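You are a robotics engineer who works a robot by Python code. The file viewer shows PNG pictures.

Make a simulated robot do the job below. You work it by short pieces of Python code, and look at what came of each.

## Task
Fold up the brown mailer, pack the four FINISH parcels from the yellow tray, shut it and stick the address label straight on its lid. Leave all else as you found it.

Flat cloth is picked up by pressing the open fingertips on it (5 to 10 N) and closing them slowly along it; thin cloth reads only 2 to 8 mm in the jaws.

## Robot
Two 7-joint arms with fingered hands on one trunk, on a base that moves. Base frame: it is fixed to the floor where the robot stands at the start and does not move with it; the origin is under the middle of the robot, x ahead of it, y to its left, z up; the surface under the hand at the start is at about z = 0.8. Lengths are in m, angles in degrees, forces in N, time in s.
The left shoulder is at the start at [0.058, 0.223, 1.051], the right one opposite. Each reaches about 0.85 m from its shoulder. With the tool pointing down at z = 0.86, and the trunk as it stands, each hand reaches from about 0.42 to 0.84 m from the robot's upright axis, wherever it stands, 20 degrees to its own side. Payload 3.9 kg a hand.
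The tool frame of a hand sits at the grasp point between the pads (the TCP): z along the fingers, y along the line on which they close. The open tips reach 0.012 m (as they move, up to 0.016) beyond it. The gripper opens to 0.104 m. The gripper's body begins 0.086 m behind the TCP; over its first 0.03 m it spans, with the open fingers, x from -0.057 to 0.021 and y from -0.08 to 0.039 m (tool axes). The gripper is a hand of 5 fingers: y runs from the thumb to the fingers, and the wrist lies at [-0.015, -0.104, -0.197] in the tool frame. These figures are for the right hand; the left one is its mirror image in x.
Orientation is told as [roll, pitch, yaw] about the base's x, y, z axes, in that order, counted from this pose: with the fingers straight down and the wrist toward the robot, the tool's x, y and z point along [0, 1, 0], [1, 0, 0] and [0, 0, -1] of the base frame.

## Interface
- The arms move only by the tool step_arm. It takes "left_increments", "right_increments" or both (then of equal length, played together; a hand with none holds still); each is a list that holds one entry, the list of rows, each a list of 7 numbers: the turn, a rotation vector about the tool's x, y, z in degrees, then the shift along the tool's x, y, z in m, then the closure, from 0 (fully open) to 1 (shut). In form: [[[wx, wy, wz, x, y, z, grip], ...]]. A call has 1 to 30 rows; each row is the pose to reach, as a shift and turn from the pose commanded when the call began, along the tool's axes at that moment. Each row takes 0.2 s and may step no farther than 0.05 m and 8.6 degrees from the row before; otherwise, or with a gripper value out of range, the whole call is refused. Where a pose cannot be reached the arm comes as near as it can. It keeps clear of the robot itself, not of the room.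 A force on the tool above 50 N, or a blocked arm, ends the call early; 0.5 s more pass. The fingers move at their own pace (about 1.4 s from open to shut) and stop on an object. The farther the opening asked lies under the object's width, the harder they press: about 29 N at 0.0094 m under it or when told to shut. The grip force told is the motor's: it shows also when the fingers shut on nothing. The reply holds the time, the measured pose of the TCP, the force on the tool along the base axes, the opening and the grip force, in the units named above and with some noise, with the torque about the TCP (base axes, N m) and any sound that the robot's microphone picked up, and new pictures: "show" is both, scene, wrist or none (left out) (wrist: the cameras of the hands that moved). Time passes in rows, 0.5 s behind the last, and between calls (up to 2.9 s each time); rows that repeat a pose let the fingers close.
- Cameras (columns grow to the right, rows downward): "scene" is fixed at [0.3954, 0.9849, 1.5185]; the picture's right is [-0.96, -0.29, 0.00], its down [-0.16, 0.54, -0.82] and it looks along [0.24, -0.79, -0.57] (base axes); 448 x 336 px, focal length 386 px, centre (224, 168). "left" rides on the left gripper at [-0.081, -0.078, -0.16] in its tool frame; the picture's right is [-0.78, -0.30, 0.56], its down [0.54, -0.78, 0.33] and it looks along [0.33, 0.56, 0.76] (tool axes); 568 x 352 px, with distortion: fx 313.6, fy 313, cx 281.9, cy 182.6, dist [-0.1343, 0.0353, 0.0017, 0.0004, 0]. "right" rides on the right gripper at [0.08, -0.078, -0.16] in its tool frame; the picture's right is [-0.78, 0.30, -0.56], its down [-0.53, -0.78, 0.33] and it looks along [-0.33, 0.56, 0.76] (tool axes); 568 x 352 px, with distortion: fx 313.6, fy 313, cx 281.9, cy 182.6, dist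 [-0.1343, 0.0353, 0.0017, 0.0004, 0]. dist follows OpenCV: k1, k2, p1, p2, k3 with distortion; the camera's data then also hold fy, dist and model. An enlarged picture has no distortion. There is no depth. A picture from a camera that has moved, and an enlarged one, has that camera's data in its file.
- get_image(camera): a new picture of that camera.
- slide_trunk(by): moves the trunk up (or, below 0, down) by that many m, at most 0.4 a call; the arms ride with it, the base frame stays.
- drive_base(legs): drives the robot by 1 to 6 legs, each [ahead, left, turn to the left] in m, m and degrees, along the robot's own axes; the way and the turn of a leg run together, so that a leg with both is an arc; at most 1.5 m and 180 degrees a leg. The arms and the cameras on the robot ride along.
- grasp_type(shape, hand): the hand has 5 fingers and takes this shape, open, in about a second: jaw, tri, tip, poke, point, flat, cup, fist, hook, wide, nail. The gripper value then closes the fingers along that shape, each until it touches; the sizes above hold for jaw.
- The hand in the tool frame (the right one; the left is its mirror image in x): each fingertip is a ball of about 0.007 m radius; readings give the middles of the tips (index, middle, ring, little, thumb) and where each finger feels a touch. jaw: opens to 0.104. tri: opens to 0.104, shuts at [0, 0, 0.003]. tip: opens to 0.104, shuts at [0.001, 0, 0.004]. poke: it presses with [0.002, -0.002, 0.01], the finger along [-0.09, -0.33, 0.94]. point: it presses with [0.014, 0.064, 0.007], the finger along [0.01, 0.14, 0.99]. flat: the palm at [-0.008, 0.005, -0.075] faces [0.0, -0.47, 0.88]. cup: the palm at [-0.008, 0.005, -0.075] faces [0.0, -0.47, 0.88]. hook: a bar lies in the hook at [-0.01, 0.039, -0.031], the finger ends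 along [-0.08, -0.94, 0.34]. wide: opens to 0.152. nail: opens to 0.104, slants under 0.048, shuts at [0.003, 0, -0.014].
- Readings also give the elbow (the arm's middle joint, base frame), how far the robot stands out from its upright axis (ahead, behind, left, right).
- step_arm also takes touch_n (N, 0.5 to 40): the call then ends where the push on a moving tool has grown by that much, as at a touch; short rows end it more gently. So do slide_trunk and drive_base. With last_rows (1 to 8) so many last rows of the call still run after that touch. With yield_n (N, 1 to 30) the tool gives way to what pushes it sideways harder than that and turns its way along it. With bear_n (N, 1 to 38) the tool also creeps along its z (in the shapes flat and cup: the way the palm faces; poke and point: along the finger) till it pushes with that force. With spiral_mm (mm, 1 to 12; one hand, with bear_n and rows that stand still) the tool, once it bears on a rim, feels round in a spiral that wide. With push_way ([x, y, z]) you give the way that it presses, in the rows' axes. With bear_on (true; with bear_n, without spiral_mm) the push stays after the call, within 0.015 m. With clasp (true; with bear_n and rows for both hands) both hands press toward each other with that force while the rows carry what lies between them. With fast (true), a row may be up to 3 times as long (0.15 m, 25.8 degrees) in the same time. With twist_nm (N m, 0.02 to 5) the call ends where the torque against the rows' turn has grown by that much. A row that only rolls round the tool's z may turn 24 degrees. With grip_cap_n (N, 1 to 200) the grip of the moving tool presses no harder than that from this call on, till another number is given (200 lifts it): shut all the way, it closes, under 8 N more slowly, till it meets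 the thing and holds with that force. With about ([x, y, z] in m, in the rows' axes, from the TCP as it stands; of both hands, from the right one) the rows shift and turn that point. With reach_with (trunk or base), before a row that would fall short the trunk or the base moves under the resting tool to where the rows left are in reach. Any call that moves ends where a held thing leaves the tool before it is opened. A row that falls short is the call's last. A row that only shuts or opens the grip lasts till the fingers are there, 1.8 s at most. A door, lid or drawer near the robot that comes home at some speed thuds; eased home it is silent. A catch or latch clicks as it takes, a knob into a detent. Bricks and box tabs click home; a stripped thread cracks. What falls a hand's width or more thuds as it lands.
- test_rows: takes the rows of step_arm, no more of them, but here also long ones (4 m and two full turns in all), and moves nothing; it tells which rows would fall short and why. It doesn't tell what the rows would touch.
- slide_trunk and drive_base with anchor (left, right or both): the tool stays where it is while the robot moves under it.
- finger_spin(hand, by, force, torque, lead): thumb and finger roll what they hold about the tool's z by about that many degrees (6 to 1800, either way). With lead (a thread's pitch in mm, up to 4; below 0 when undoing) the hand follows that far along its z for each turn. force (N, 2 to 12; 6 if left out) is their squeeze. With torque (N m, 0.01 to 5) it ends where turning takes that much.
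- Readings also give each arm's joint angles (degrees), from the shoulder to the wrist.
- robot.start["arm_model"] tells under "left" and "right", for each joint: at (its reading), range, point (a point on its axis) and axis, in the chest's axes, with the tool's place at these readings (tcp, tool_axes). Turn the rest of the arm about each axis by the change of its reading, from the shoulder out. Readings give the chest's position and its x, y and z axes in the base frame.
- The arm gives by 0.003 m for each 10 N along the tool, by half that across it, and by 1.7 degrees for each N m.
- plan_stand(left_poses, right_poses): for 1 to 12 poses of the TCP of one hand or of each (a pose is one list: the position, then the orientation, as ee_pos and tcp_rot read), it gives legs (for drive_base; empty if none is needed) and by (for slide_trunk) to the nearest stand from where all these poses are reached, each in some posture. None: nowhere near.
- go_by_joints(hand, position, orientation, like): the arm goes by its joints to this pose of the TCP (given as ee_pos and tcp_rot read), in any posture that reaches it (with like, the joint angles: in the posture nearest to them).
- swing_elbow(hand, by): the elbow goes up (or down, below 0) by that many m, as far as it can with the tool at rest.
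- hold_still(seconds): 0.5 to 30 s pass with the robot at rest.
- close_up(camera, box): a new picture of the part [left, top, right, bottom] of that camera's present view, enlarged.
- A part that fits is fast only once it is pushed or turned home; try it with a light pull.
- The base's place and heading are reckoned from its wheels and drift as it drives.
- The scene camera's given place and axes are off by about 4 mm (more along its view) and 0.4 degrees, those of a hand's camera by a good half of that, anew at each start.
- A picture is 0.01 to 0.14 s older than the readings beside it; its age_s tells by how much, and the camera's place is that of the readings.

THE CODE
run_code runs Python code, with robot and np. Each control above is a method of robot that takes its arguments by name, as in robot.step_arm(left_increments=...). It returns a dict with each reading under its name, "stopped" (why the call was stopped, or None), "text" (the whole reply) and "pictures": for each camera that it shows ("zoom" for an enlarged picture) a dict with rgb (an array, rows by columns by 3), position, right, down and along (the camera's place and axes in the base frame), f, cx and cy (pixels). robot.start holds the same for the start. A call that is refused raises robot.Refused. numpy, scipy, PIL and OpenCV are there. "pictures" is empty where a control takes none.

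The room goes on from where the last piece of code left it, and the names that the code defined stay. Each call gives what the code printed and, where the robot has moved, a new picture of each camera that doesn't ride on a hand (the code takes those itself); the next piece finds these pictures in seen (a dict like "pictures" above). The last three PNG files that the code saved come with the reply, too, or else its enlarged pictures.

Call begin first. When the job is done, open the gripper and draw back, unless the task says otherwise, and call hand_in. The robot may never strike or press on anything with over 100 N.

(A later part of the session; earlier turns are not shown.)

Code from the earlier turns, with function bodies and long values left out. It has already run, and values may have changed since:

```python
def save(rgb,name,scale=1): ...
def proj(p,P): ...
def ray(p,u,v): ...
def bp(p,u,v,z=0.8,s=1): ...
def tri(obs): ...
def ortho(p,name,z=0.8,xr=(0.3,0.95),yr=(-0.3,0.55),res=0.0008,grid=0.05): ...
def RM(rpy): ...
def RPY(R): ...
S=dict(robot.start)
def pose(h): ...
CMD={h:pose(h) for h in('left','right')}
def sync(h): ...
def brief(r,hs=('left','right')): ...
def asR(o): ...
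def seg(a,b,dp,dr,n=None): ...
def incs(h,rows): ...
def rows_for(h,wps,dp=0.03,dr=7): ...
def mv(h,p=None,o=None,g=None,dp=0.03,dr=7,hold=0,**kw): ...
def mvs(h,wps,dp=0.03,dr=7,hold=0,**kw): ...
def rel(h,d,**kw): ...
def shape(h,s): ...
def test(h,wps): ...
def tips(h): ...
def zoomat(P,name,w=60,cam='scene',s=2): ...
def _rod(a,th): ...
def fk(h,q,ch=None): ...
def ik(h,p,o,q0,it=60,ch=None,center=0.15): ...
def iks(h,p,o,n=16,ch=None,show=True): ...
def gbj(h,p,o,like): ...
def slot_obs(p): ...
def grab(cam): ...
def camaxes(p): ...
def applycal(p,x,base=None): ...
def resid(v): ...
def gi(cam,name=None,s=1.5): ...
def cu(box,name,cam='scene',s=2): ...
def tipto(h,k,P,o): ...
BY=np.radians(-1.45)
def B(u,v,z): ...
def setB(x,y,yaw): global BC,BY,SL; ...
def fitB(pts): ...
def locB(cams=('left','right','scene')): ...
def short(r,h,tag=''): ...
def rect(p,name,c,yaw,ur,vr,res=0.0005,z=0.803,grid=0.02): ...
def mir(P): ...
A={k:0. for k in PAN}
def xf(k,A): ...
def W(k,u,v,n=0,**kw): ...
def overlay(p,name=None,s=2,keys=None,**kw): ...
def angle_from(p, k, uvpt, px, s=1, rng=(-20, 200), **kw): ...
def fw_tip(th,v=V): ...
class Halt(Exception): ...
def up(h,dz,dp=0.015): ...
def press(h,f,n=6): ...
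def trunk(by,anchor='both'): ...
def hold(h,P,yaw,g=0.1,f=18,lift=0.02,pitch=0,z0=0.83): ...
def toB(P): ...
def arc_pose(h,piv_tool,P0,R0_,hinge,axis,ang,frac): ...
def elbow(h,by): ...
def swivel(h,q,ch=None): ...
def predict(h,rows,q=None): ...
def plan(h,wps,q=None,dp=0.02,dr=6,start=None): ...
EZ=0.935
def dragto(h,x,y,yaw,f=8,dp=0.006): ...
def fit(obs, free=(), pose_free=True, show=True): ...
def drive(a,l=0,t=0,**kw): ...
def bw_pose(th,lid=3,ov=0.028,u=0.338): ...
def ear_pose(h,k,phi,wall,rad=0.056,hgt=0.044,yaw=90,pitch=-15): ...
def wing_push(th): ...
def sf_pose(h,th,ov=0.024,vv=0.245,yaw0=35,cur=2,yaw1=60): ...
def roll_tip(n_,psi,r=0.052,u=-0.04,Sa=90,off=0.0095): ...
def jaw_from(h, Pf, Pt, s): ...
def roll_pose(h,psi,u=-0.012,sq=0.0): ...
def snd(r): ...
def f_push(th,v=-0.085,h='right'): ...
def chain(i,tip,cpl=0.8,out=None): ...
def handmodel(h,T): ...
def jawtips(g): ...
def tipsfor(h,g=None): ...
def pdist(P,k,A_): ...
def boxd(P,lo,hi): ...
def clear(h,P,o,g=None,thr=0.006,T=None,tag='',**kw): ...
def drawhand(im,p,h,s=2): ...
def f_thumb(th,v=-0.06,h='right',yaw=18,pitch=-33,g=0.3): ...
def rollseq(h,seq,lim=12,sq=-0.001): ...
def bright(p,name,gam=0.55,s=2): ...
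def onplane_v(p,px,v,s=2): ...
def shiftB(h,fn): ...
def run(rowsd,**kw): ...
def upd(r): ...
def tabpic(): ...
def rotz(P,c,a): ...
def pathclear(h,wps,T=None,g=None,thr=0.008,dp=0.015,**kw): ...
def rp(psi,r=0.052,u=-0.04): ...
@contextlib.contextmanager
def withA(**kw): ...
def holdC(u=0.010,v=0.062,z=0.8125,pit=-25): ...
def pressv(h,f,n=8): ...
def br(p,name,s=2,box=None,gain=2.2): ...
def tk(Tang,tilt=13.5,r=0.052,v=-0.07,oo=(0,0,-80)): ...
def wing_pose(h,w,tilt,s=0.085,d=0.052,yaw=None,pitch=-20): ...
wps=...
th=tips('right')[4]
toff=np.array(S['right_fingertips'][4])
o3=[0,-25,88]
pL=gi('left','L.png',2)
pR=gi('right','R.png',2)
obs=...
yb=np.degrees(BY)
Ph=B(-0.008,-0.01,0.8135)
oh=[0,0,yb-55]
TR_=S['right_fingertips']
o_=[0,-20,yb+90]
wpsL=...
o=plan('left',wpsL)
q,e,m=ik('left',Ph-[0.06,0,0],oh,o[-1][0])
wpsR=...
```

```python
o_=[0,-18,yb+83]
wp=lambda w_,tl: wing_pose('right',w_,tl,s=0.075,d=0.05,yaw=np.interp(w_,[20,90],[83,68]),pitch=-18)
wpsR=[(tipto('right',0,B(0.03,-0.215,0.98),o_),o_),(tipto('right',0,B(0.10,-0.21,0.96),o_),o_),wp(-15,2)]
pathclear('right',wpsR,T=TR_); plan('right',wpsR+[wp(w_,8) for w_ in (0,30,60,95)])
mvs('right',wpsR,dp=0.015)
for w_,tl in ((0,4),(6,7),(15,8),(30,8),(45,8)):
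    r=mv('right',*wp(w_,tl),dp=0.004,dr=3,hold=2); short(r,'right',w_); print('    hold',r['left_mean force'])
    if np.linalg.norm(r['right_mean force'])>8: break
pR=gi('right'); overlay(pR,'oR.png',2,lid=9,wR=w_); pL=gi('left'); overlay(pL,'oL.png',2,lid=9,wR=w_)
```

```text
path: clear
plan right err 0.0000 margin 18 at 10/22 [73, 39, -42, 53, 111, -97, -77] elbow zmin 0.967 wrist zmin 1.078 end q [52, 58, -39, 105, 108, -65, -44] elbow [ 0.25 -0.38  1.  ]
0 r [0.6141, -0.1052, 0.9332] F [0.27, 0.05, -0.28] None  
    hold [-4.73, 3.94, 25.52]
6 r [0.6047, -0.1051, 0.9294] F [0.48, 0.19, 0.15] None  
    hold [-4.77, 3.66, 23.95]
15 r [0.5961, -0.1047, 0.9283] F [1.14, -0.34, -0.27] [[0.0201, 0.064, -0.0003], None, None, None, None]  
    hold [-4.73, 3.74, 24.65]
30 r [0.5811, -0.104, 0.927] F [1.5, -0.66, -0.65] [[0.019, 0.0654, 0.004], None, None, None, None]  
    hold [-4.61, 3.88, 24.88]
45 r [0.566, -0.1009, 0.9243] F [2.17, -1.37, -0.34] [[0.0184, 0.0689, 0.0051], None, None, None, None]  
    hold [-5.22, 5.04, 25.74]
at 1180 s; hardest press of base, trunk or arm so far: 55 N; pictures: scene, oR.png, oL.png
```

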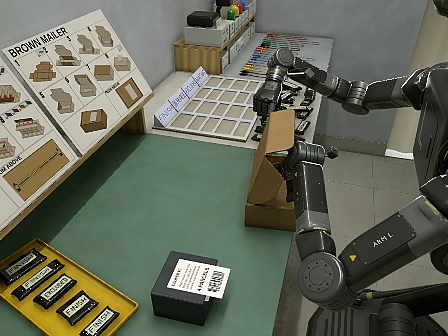

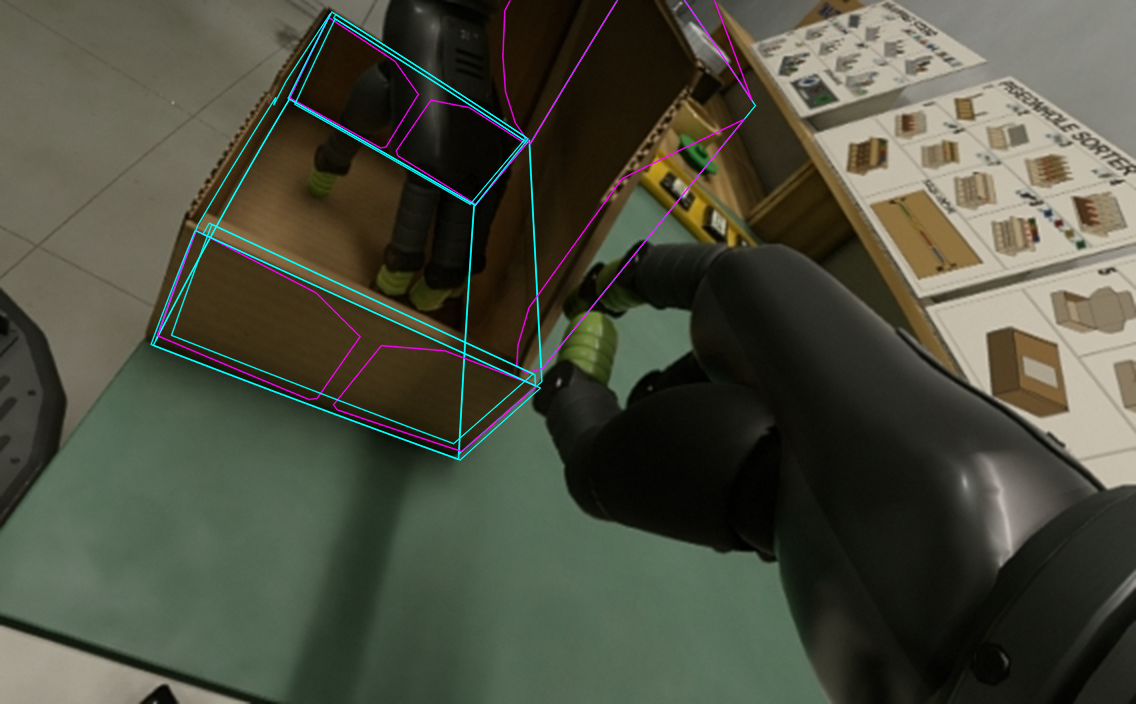

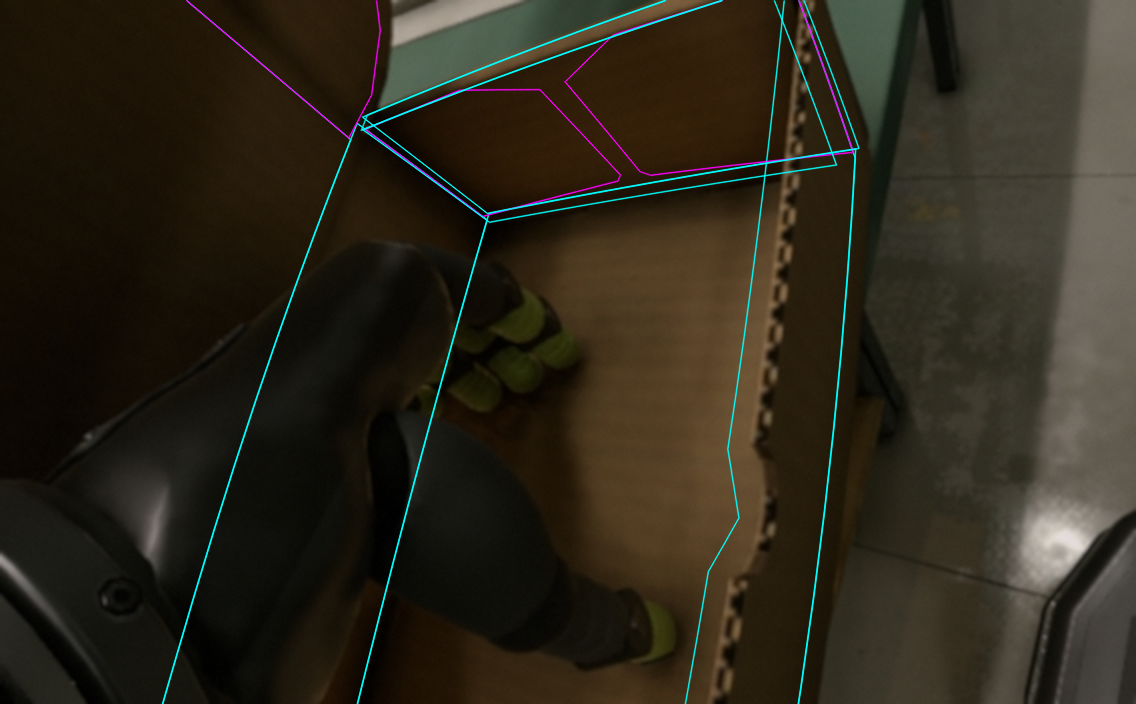

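```python
A.update(lid=18,wR=28)
fit([(pR,2,'lid',(0.305,-0.1125,-0.002),(697,68)),(pR,2,'wR',(0.279,-0.176),(617,195)),(pR,2,'F',(-0.152,-0.122,-0.0015),(190,218)),(pR,2,'F',(-0.152,0.122,-0.0015),(327,9)),(pR,2,'base',(0.079,-0.1245,-0.002),(458,459))],free=('lid','wR','F'))
print(toB(tips('right')[0]))
tl=A['lid']-1
for w_ in (45,60,75,90): print(w_,toB(W('wR',0.153+0.075,-0.1625,-0.0095,wR=w_)),toB(W('wR',0.16,-0.13,0,wR=w_)))
overlay(pR,'oR.png',2)
```

```text
fit B [0.4939 0.1108] 7.09 {'lid': np.float64(17.8), 'wR': np.float64(24.4), 'F': np.float64(88.5)} res mm [3.2 3.8 0.7 1.4 2.8]
[ 0.046  -0.1579  0.9441]
45 [ 0.0312 -0.1546  0.939 ] [ 0.0664 -0.1249  0.8786]
60 [ 0.0217 -0.1457  0.9361] [ 0.0638 -0.1212  0.8778]
75 [ 0.0147 -0.1346  0.934 ] [ 0.0621 -0.117   0.8773]
90 [ 0.0107 -0.122   0.9328] [ 0.0615 -0.1125  0.8771]
at 1180 s; hardest press of base, trunk or arm so far: 55 N; pictures: oR.png
```

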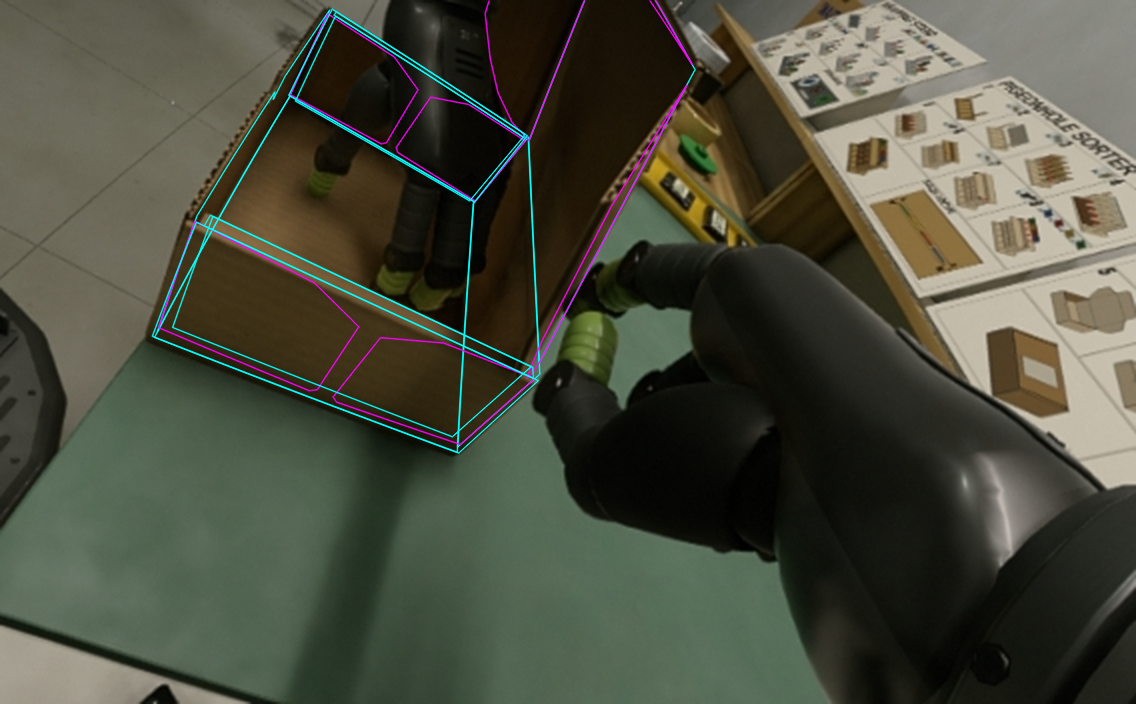

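```python
for w_,tl in ((38,16),(52,15),(66,14),(80,13),(96,13)):
    r=mv('right',*wp(w_,tl),dp=0.004,dr=3,hold=2); short(r,'right',w_); print('    hold',r['left_mean force'])
    if np.linalg.norm(r['right_mean force'])>8: break
pR=gi('right'); overlay(pR,'oR.png',2,lid=14,wR=w_); pL=gi('left'); br(pL,'L.png',1.5)
```

```text
38 r [0.5617, -0.1016, 0.9207] F [4.0, -0.74, 1.43] [[0.0177, 0.0699, 0.0049], None, None, None, None]  
    hold [-1.19, 0.14, 22.99]
   >> 1182.8 heard: click, click
52 r [0.5508, -0.0971, 0.9202] F [4.92, -0.98, 2.59] [[0.0183, 0.066, 0.006], None, None, None, None]  
    hold [-0.83, 0.29, 23.14]
66 r [0.5367, -0.0873, 0.9182] F [2.25, -2.02, -0.17] [[0.02, 0.0687, 0.005], None, None, None, None]  
    hold [-0.99, 0.04, 22.36]
80 r [0.528, -0.0789, 0.9169] F [0.56, -1.86, 0.59] [[0.0194, 0.0679, 0.0054], None, None, None, None]  
    hold [-0.39, 0.23, 23.67]
96 r [0.5209, -0.0616, 0.917] F [0.31, -1.62, -0.08] [[0.0199, 0.0688, 0.005], None, None, None, None]  
    hold [-0.59, 0.91, 22.99]
at 1188 s; hardest press of base, trunk or arm so far: 55 N; pictures: scene, oR.png, L.png
```

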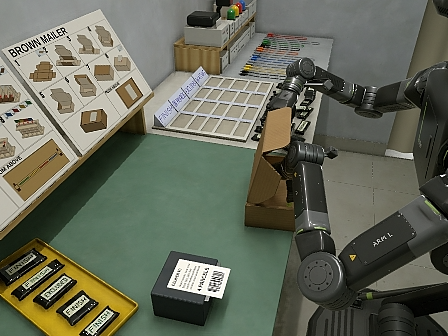

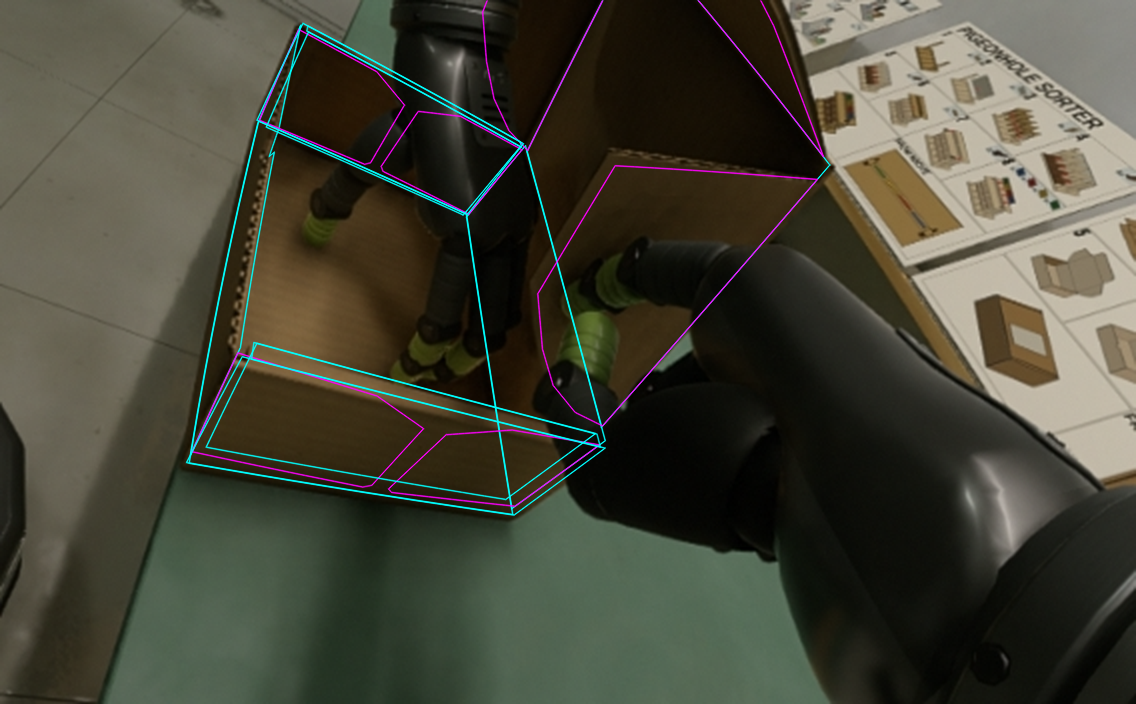

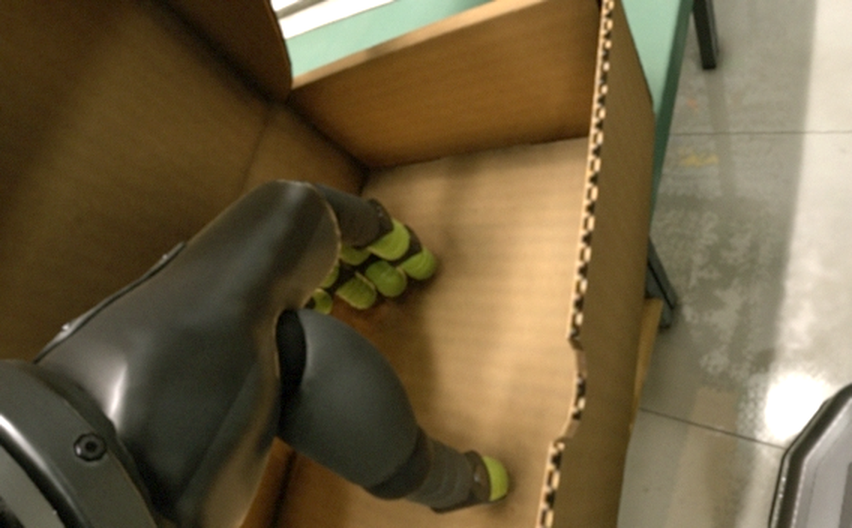

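```python
mvs('right',[wp(w_,13) for w_ in (80,60,45)],dp=0.008)
mv('right',CMD['right'][0]+[-0.05,-0.015,0.02])
A.update(wR=60,lid=12)
def brz(P,name,w,cam,gain=2.5):
    z=zoomat(P,None,w,cam); br(z,name,2,gain=gain); return z
z1=brz(B(-0.04,-0.116,0.805),'z1.png',90,'left')
z2=brz(B(0.04,-0.116,0.805),'z2.png',90,'left')
pR=gi('right'); overlay(pR,'oR.png',2)
```

```text
at 1191 s; hardest press of base, trunk or arm so far: 55 N; pictures: scene, z1.png, z2.png, oR.png
```

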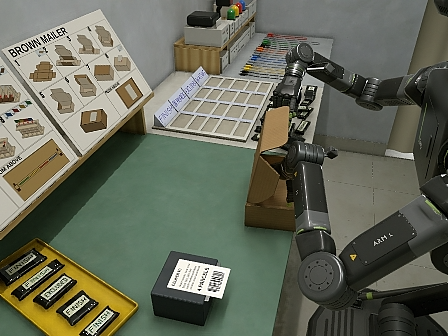

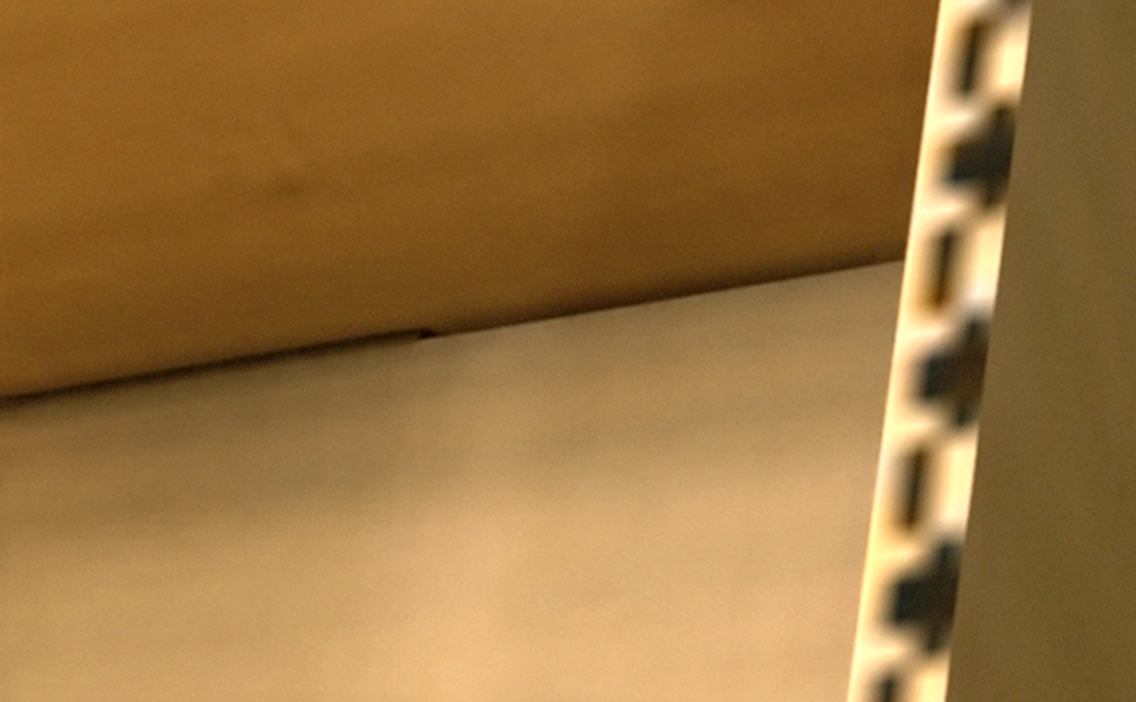

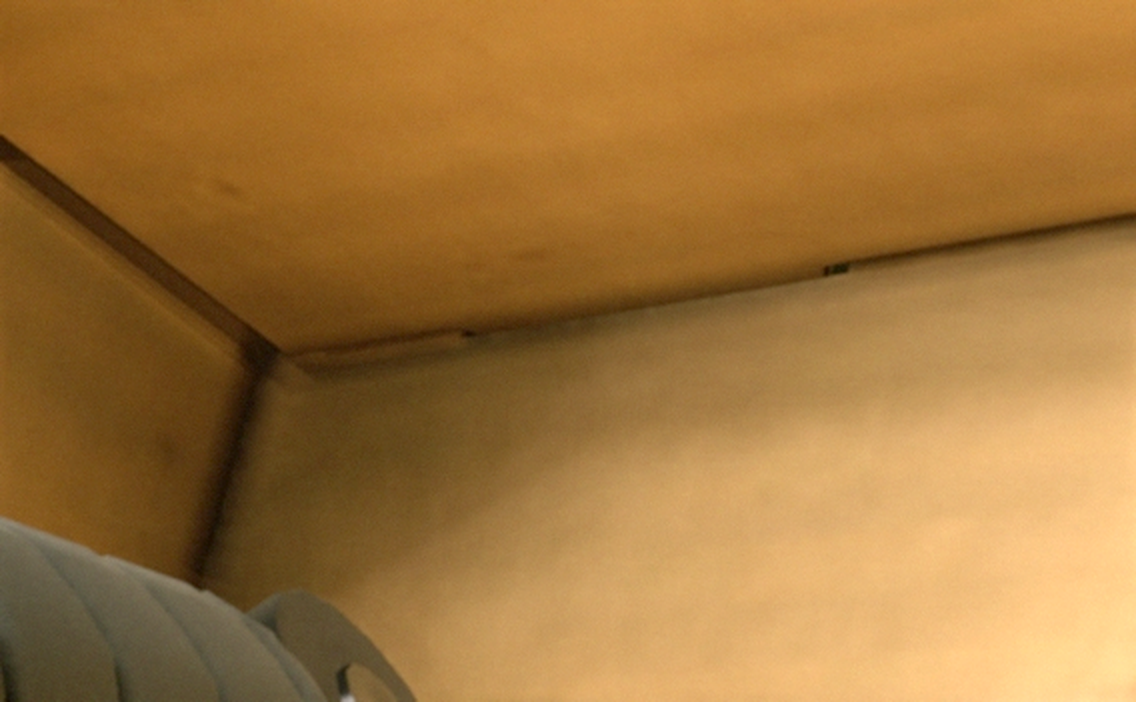

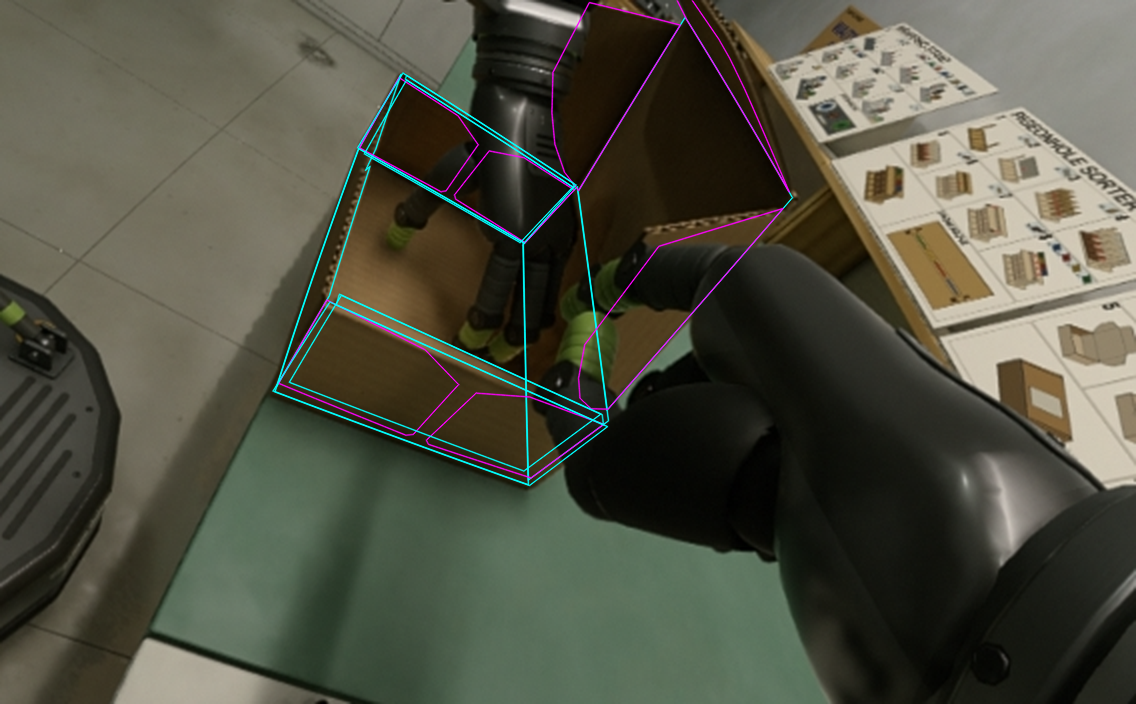

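```python
A.update(lid=12.5,wR=64,T=60)
oo=[0,-8,yb+75]
def back_pose(tl,Ta=58,off=0.009):
    E=toB(W('T',0.375,-0.05,0,lid=tl+1,T=Ta)); return tipto('right',0,B(E[0]-off,-0.05,E[2]-0.014),oo),oo
wps=[(tipto('right',0,B(-0.04,-0.17,1.04),oo),oo),back_pose(12,off=0.022)]
pathclear('right',wps,T=TR_,thr=0.012)
for tl in (12,0,-15,-30):
    with withA(lid=tl+1,T=58): clear('right',*back_pose(tl),T=TR_,thr=0.008,tag=tl)
plan('right',wps+[back_pose(t) for t in (12,0,-15,-30)]);
```

```text
path: mid0-T 8@[0.468, -0.006, 1.026], mid1-T 8@[0.468, -0.006, 1.026], rng0-T 10@[0.468, -0.006, 1.026], rng1-T 10@[0.468, -0.006, 1.026]
12 idx2-T 1, idx1-T 2, mid1-T 3, mid0-T 3
0 idx2-T 0, idx1-T 2, mid0-T 3, mid1-T 3
-15 idx2-T -0, idx1-T 2, mid0-T 4, mid1-T 4
-30 idx2-T -0, idx1-T 2, mid0-T 4, mid1-T 4
plan right err 0.0000 margin 24 at 4/22 [63, 59, -28, 106, 113, -91, -36] elbow zmin 0.976 wrist zmin 1.120 end q [88, 32, -56, 76, 106, -83, -39] elbow [ 0.39 -0.27  1.09]
at 1191 s; hardest press of base, trunk or arm so far: 55 N; pictures: none, as the robot has not moved
```

```python
mvs('right',wps,dp=0.015)
for tl in (10,0,-12,-22,-32):
    r=mv('right',*back_pose(tl),dp=0.008,hold=2); short(r,'right',tl)
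    if np.linalg.norm(r['right_mean force'])>5: break
mvs('right',[back_pose(t) for t in (-15,0)],dp=0.012)
mvs('right',[back_pose(8,off=0.02)])
mvs('right',[(tipto('right',0,B(-0.04,-0.15,0.98),[0,-20,yb+75]),[0,-20,yb+75])])
A['lid']=-10
pR=gi('right'); overlay(pR,'oR.png',2)
```

```text
10 r [0.4866, -0.0048, 1.0299] F [-0.54, 0.41, 0.92] [None, [-0.0129, 0.0226, -0.0228], None, None, None]  
0 r [0.5188, 0.0003, 1.0428] F [-0.36, -0.29, 0.07] [[0.0072, 0.0623, -0.015], None, None, None, None]  
-12 r [0.5595, 0.004, 1.0517] F [-0.77, -0.02, 0.13] [[0.0071, 0.0602, -0.0161], None, None, None, None]  
-22 r [0.5956, 0.0096, 1.0521] F [-0.69, -0.41, 0.2] [[0.0078, 0.0614, -0.0173], [-0.007, 0.0219, -0.0241], None, None, None]  
-32 r [0.6282, 0.0155, 1.0454] F [-0.5, -1.33, 1.92] [[0.0068, 0.0609, -0.0185], [-0.0068, 0.0208, -0.0233], None, None, None]
at 1208 s; hardest press of base, trunk or arm so far: 55 N; pictures: scene, oR.png
```

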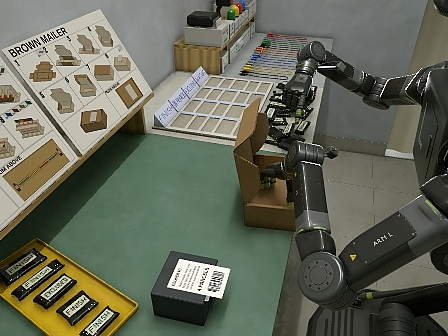

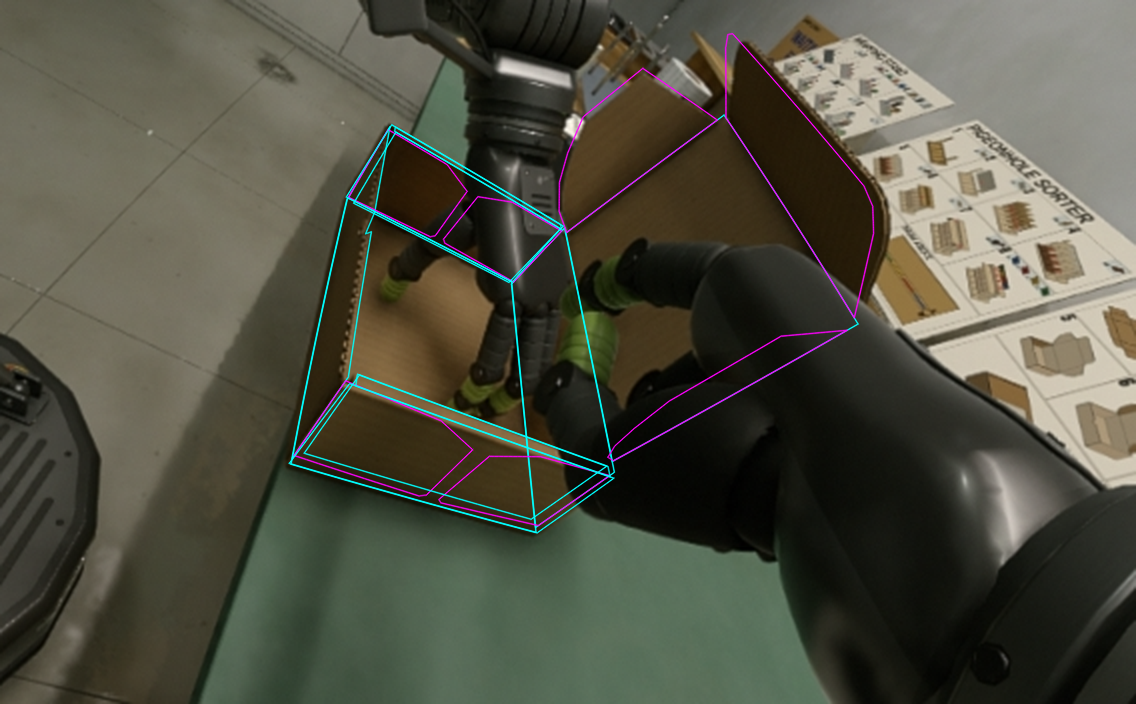

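```python
A.update(lid=-11,T=57,wR=64,wL=61)
print(EZ); elbow('left',0.06)
up('left',0.012,0.004)
oo=[0,0,-18]
wps=[(B(-0.005,0.025,0.824),oo,0.3),(B(0.012,0.035,0.824),oo,0.3),(B(0.012,0.035,0.824)+[0.045,0.0,0],oo,0.3)]
pathclear('left',wps[:2],thr=0.012); plan('left',wps);
```

```text
0.935
elbow left [0.3743, 0.4812, 0.9627] [64.1, 27.8, -75.9, 115.9, 42.4, -69.5, 37.2] None
t=1210 stop=stopped in row 3 (left hand): the held thing left the tool; the commanded pose is now the measured one
 L p=[0.4876, 0.0955, 0.8142] r=[0.1, -0.3, -47.9] F=[-0.1, 0.3, 0.7] op=0.0828 gf=0.0
  | left_touch: [-, [0.0083, 0.0497, 0.0121], -, -, -]
  | left joints allow a turn about the tool's z of: [200.0, -60.0]
  | hardest press of base, trunk or arm so far: 55 N
  | stops so far: 1
  | stopped in row 3 (left hand): the held thing left the tool; the commanded pose is now the measured one
path: rng1-K -1@[0.501, 0.147, 0.824], rng2-K -1@[0.501, 0.147, 0.824], rng0-K 1@[0.501, 0.147, 0.824], mid0-K 1@[0.501, 0.147, 0.824], mid1-K 1@[0.501, 0.147, 0.824], mid2-K 2@[0.501, 0.147, 0.824], rng0-lid 2@[0.501, 0.147, 0.824], rng1-lid 2@[0.501, 0.147, 0.824]
plan left err 0.0000 margin 21 at 4/9 [64, 28, -77, 123, 31, -89, 68] elbow zmin 0.964 wrist zmin 1.021 end q [69, 30, -77, 113, 36, -80, 62] elbow [0.38 0.49 0.99]
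at 1211 s; hardest press of base, trunk or arm so far: 55 N; pictures: scene
```

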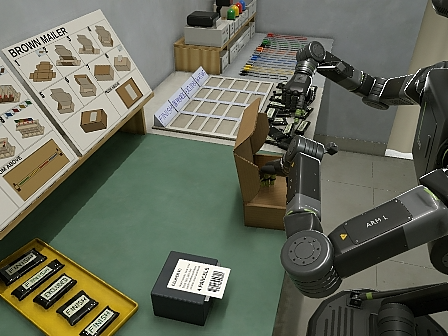

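```python
wps=[(B(-0.005,0.012,0.824),oo,0.3),(B(0.010,0.012,0.824),oo,0.3),(B(0.010,0.012,0.824)+[0.05,0.003,0],oo,0.3)]
mvs('left',wps[:2],dp=0.01,dr=4); r=mvs('left',wps[2:],dp=0.005,hold=1); short(r,'left')
mv('left',CMD['left'][0]+[-0.012,0,0.0])
pR=gi('right','R.png',2); pL=gi('left','L.png',2)
```

```text
l [0.5509, 0.1268, 0.8236] F [0.6, 0.6, 1.2] [None, None, [0.0306, 0.0586, -0.015], None, None]
at 1218 s; hardest press of base, trunk or arm so far: 55 N; pictures: scene, R.png, L.png
```

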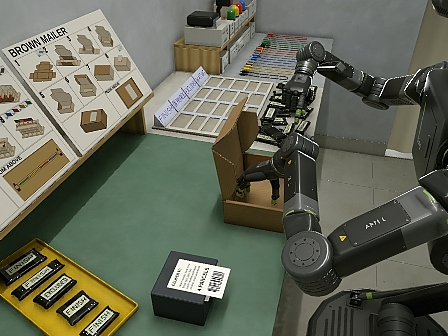

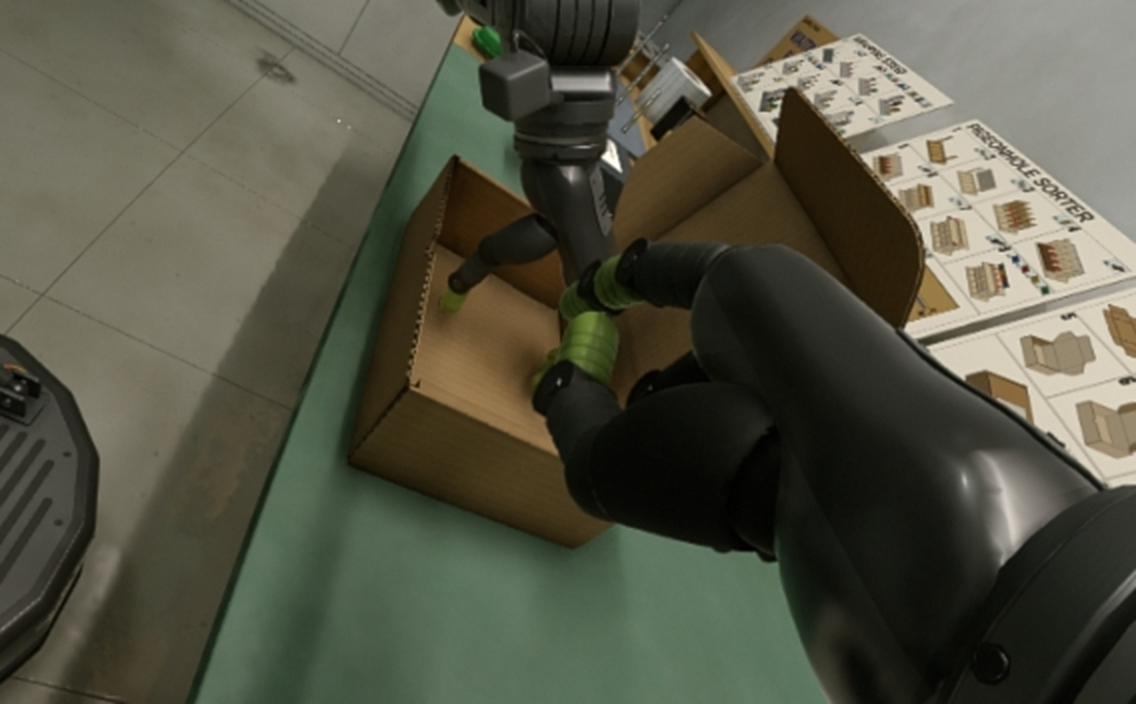

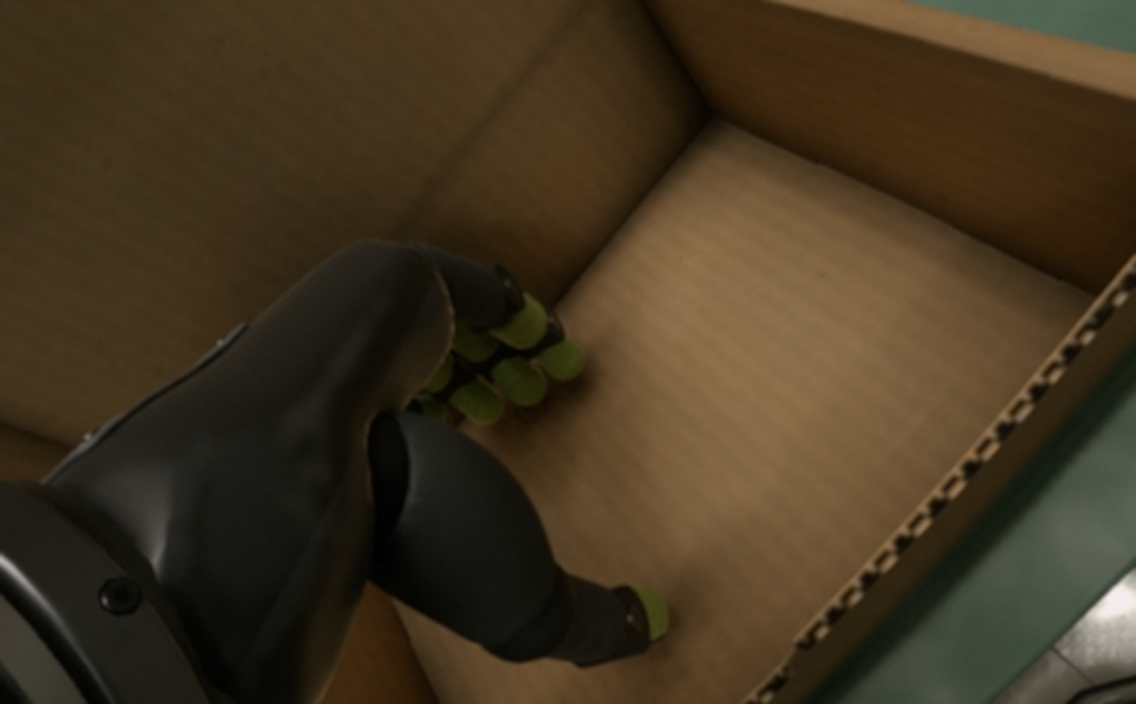

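```python
setB(0.54,0.115,0)
obs=[(pR,2,'F',(-0.152,-0.122,-0.0015),(409,387)),(pR,2,'F',(-0.152,0.122,-0.0015),(455,155)),(pR,2,'base',(-0.080,-0.1245,-0.001),(349,463)),(pR,2,'base',(0.080,-0.1245,-0.001),(575,549)),(pR,2,'lid',(0.305,0.1125),(772,162)),(pR,2,'wL',(0.279,0.176),(696,113)),(pL,2,'base',(0.079,-0.1155),(716,117)),(pL,2,'F',((-0.152,-0.12,-0.0015),(-0.152,-0.01,-0.0015)),(950,490))]
fit(obs,free=('F','lid','wL'))
wps=[(B(-0.01,0.012,0.90),None,0.3),(B(-0.03,0.05,0.94),[0,0,-25],0.3),([0.50,0.33,0.98],[0,0,-25],0.3)]
pathclear('left',wps,thr=0.01); plan('left',wps)
mvs('left',wps,dp=0.02)
z1=brz(B(-0.04,0.116,0.805),'z1.png',60,'right',1.8)
z2=brz(B(0.04,0.116,0.805),'z2.png',60,'right',1.8)
pR=gi('right'); overlay(pR,'oR.png',2)
```

```text
fit B [0.5369 0.1169] 1.4 {'F': np.float64(89.0), 'lid': np.float64(-10.9), 'wL': np.float64(67.2)} res mm [1.9 0.5 2.  1.4 1.3 0.8 2.8 1. ]
path: rng1-wL 5@[0.503, 0.248, 0.96], rng2-wL 5@[0.503, 0.248, 0.96], lit2-wL 6@[0.503, 0.234, 0.957], mid1-wL 9@[0.502, 0.262, 0.963], mid2-wL 9@[0.502, 0.262, 0.963]
plan left err 0.0000 margin 14 at 12/16 [89, 58, -72, 130, 69, -76, 48] elbow zmin 0.970 wrist zmin 1.040 end q [90, 68, -70, 129, 76, -73, 38] elbow [0.25 0.64 1.11]
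at 1222 s; hardest press of base, trunk or arm so far: 55 N; pictures: scene, z1.png, z2.png, oR.png
```

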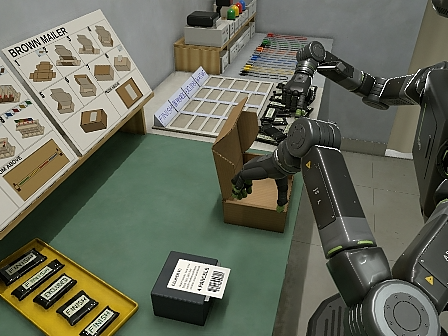

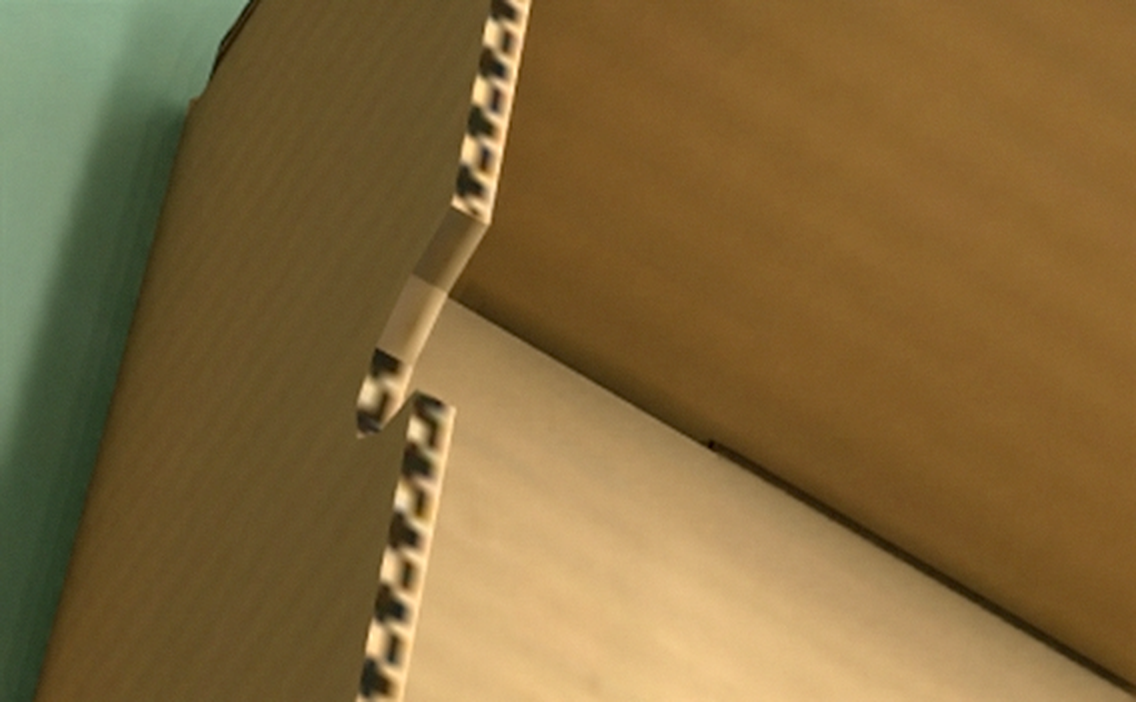

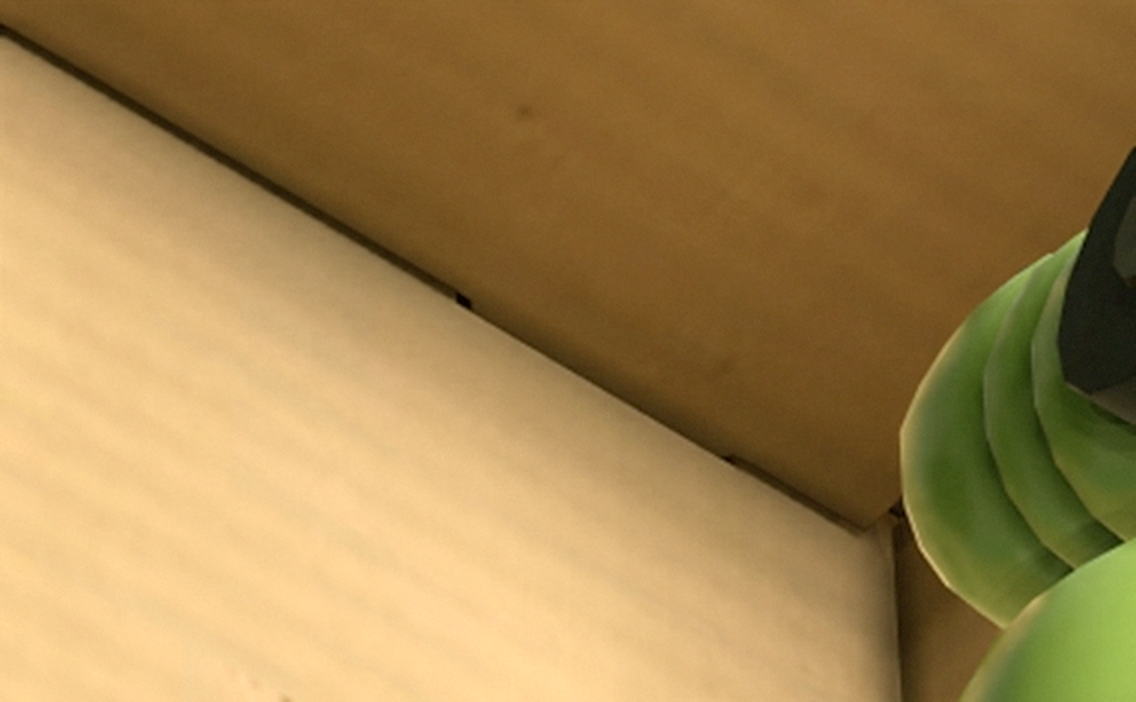

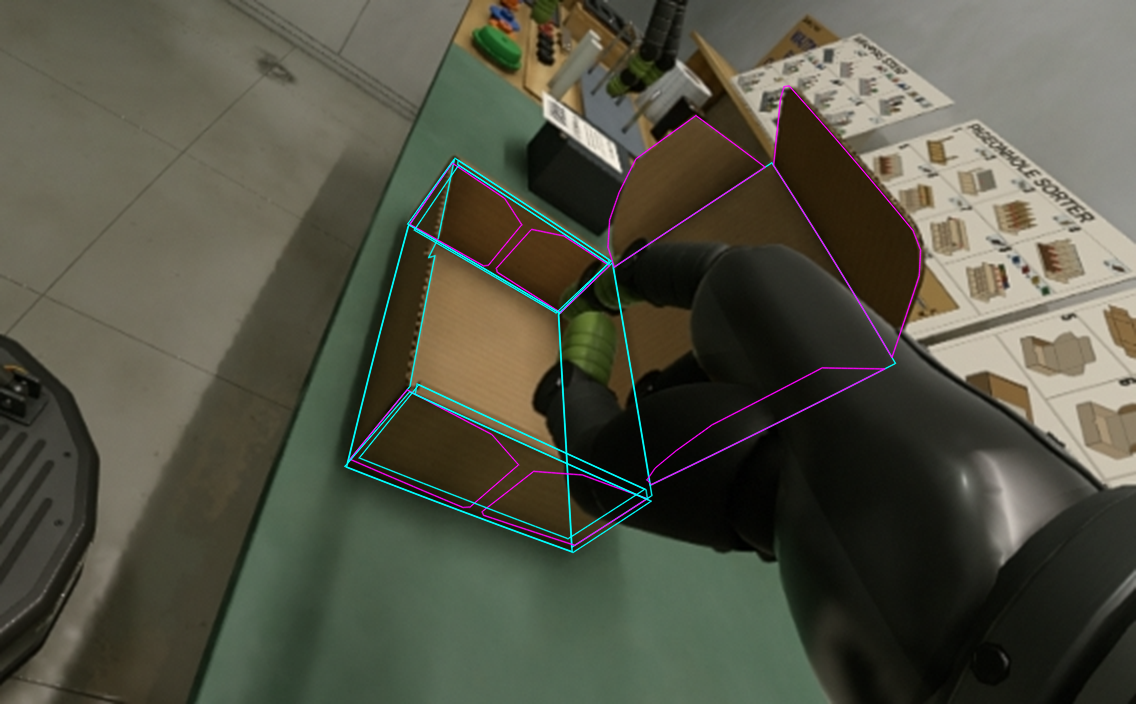

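```python
zt=cu([0,215,160,335],'z1.png','scene',2.5)
ortho(zt,'ot.png',z=0.82,xr=(0.68,1.16),yr=(0.38,0.72),res=0.0005)
for P_ in ([1.04,0.52,0.82],[0.78,0.6,0.82]):
    for oo in ([0,0,0],[0,-20,0]):
        r=robot.plan_stand(left_poses=[P_+oo]); print(P_,oo,r['text'])
```

```text
[1.04, 0.52, 0.82] [0, 0, 0] legs: [[0.15, 0.225, 0.0], [0.0, 0.0, -60.0]]
by: -0.1
[1.04, 0.52, 0.82] [0, -20, 0] legs: [[0.15, 0.075, 0.0], [0.0, 0.0, -30.0]]
by: -0.1
[0.78, 0.6, 0.82] [0, 0, 0] legs: [[0.15, 0.0, 0.0]]
by: 0.0
[0.78, 0.6, 0.82] [0, -20, 0] legs: []
by: -0.2
at 1222 s; hardest press of base, trunk or arm so far: 55 N; pictures: scene, z1.png, ot.png
```

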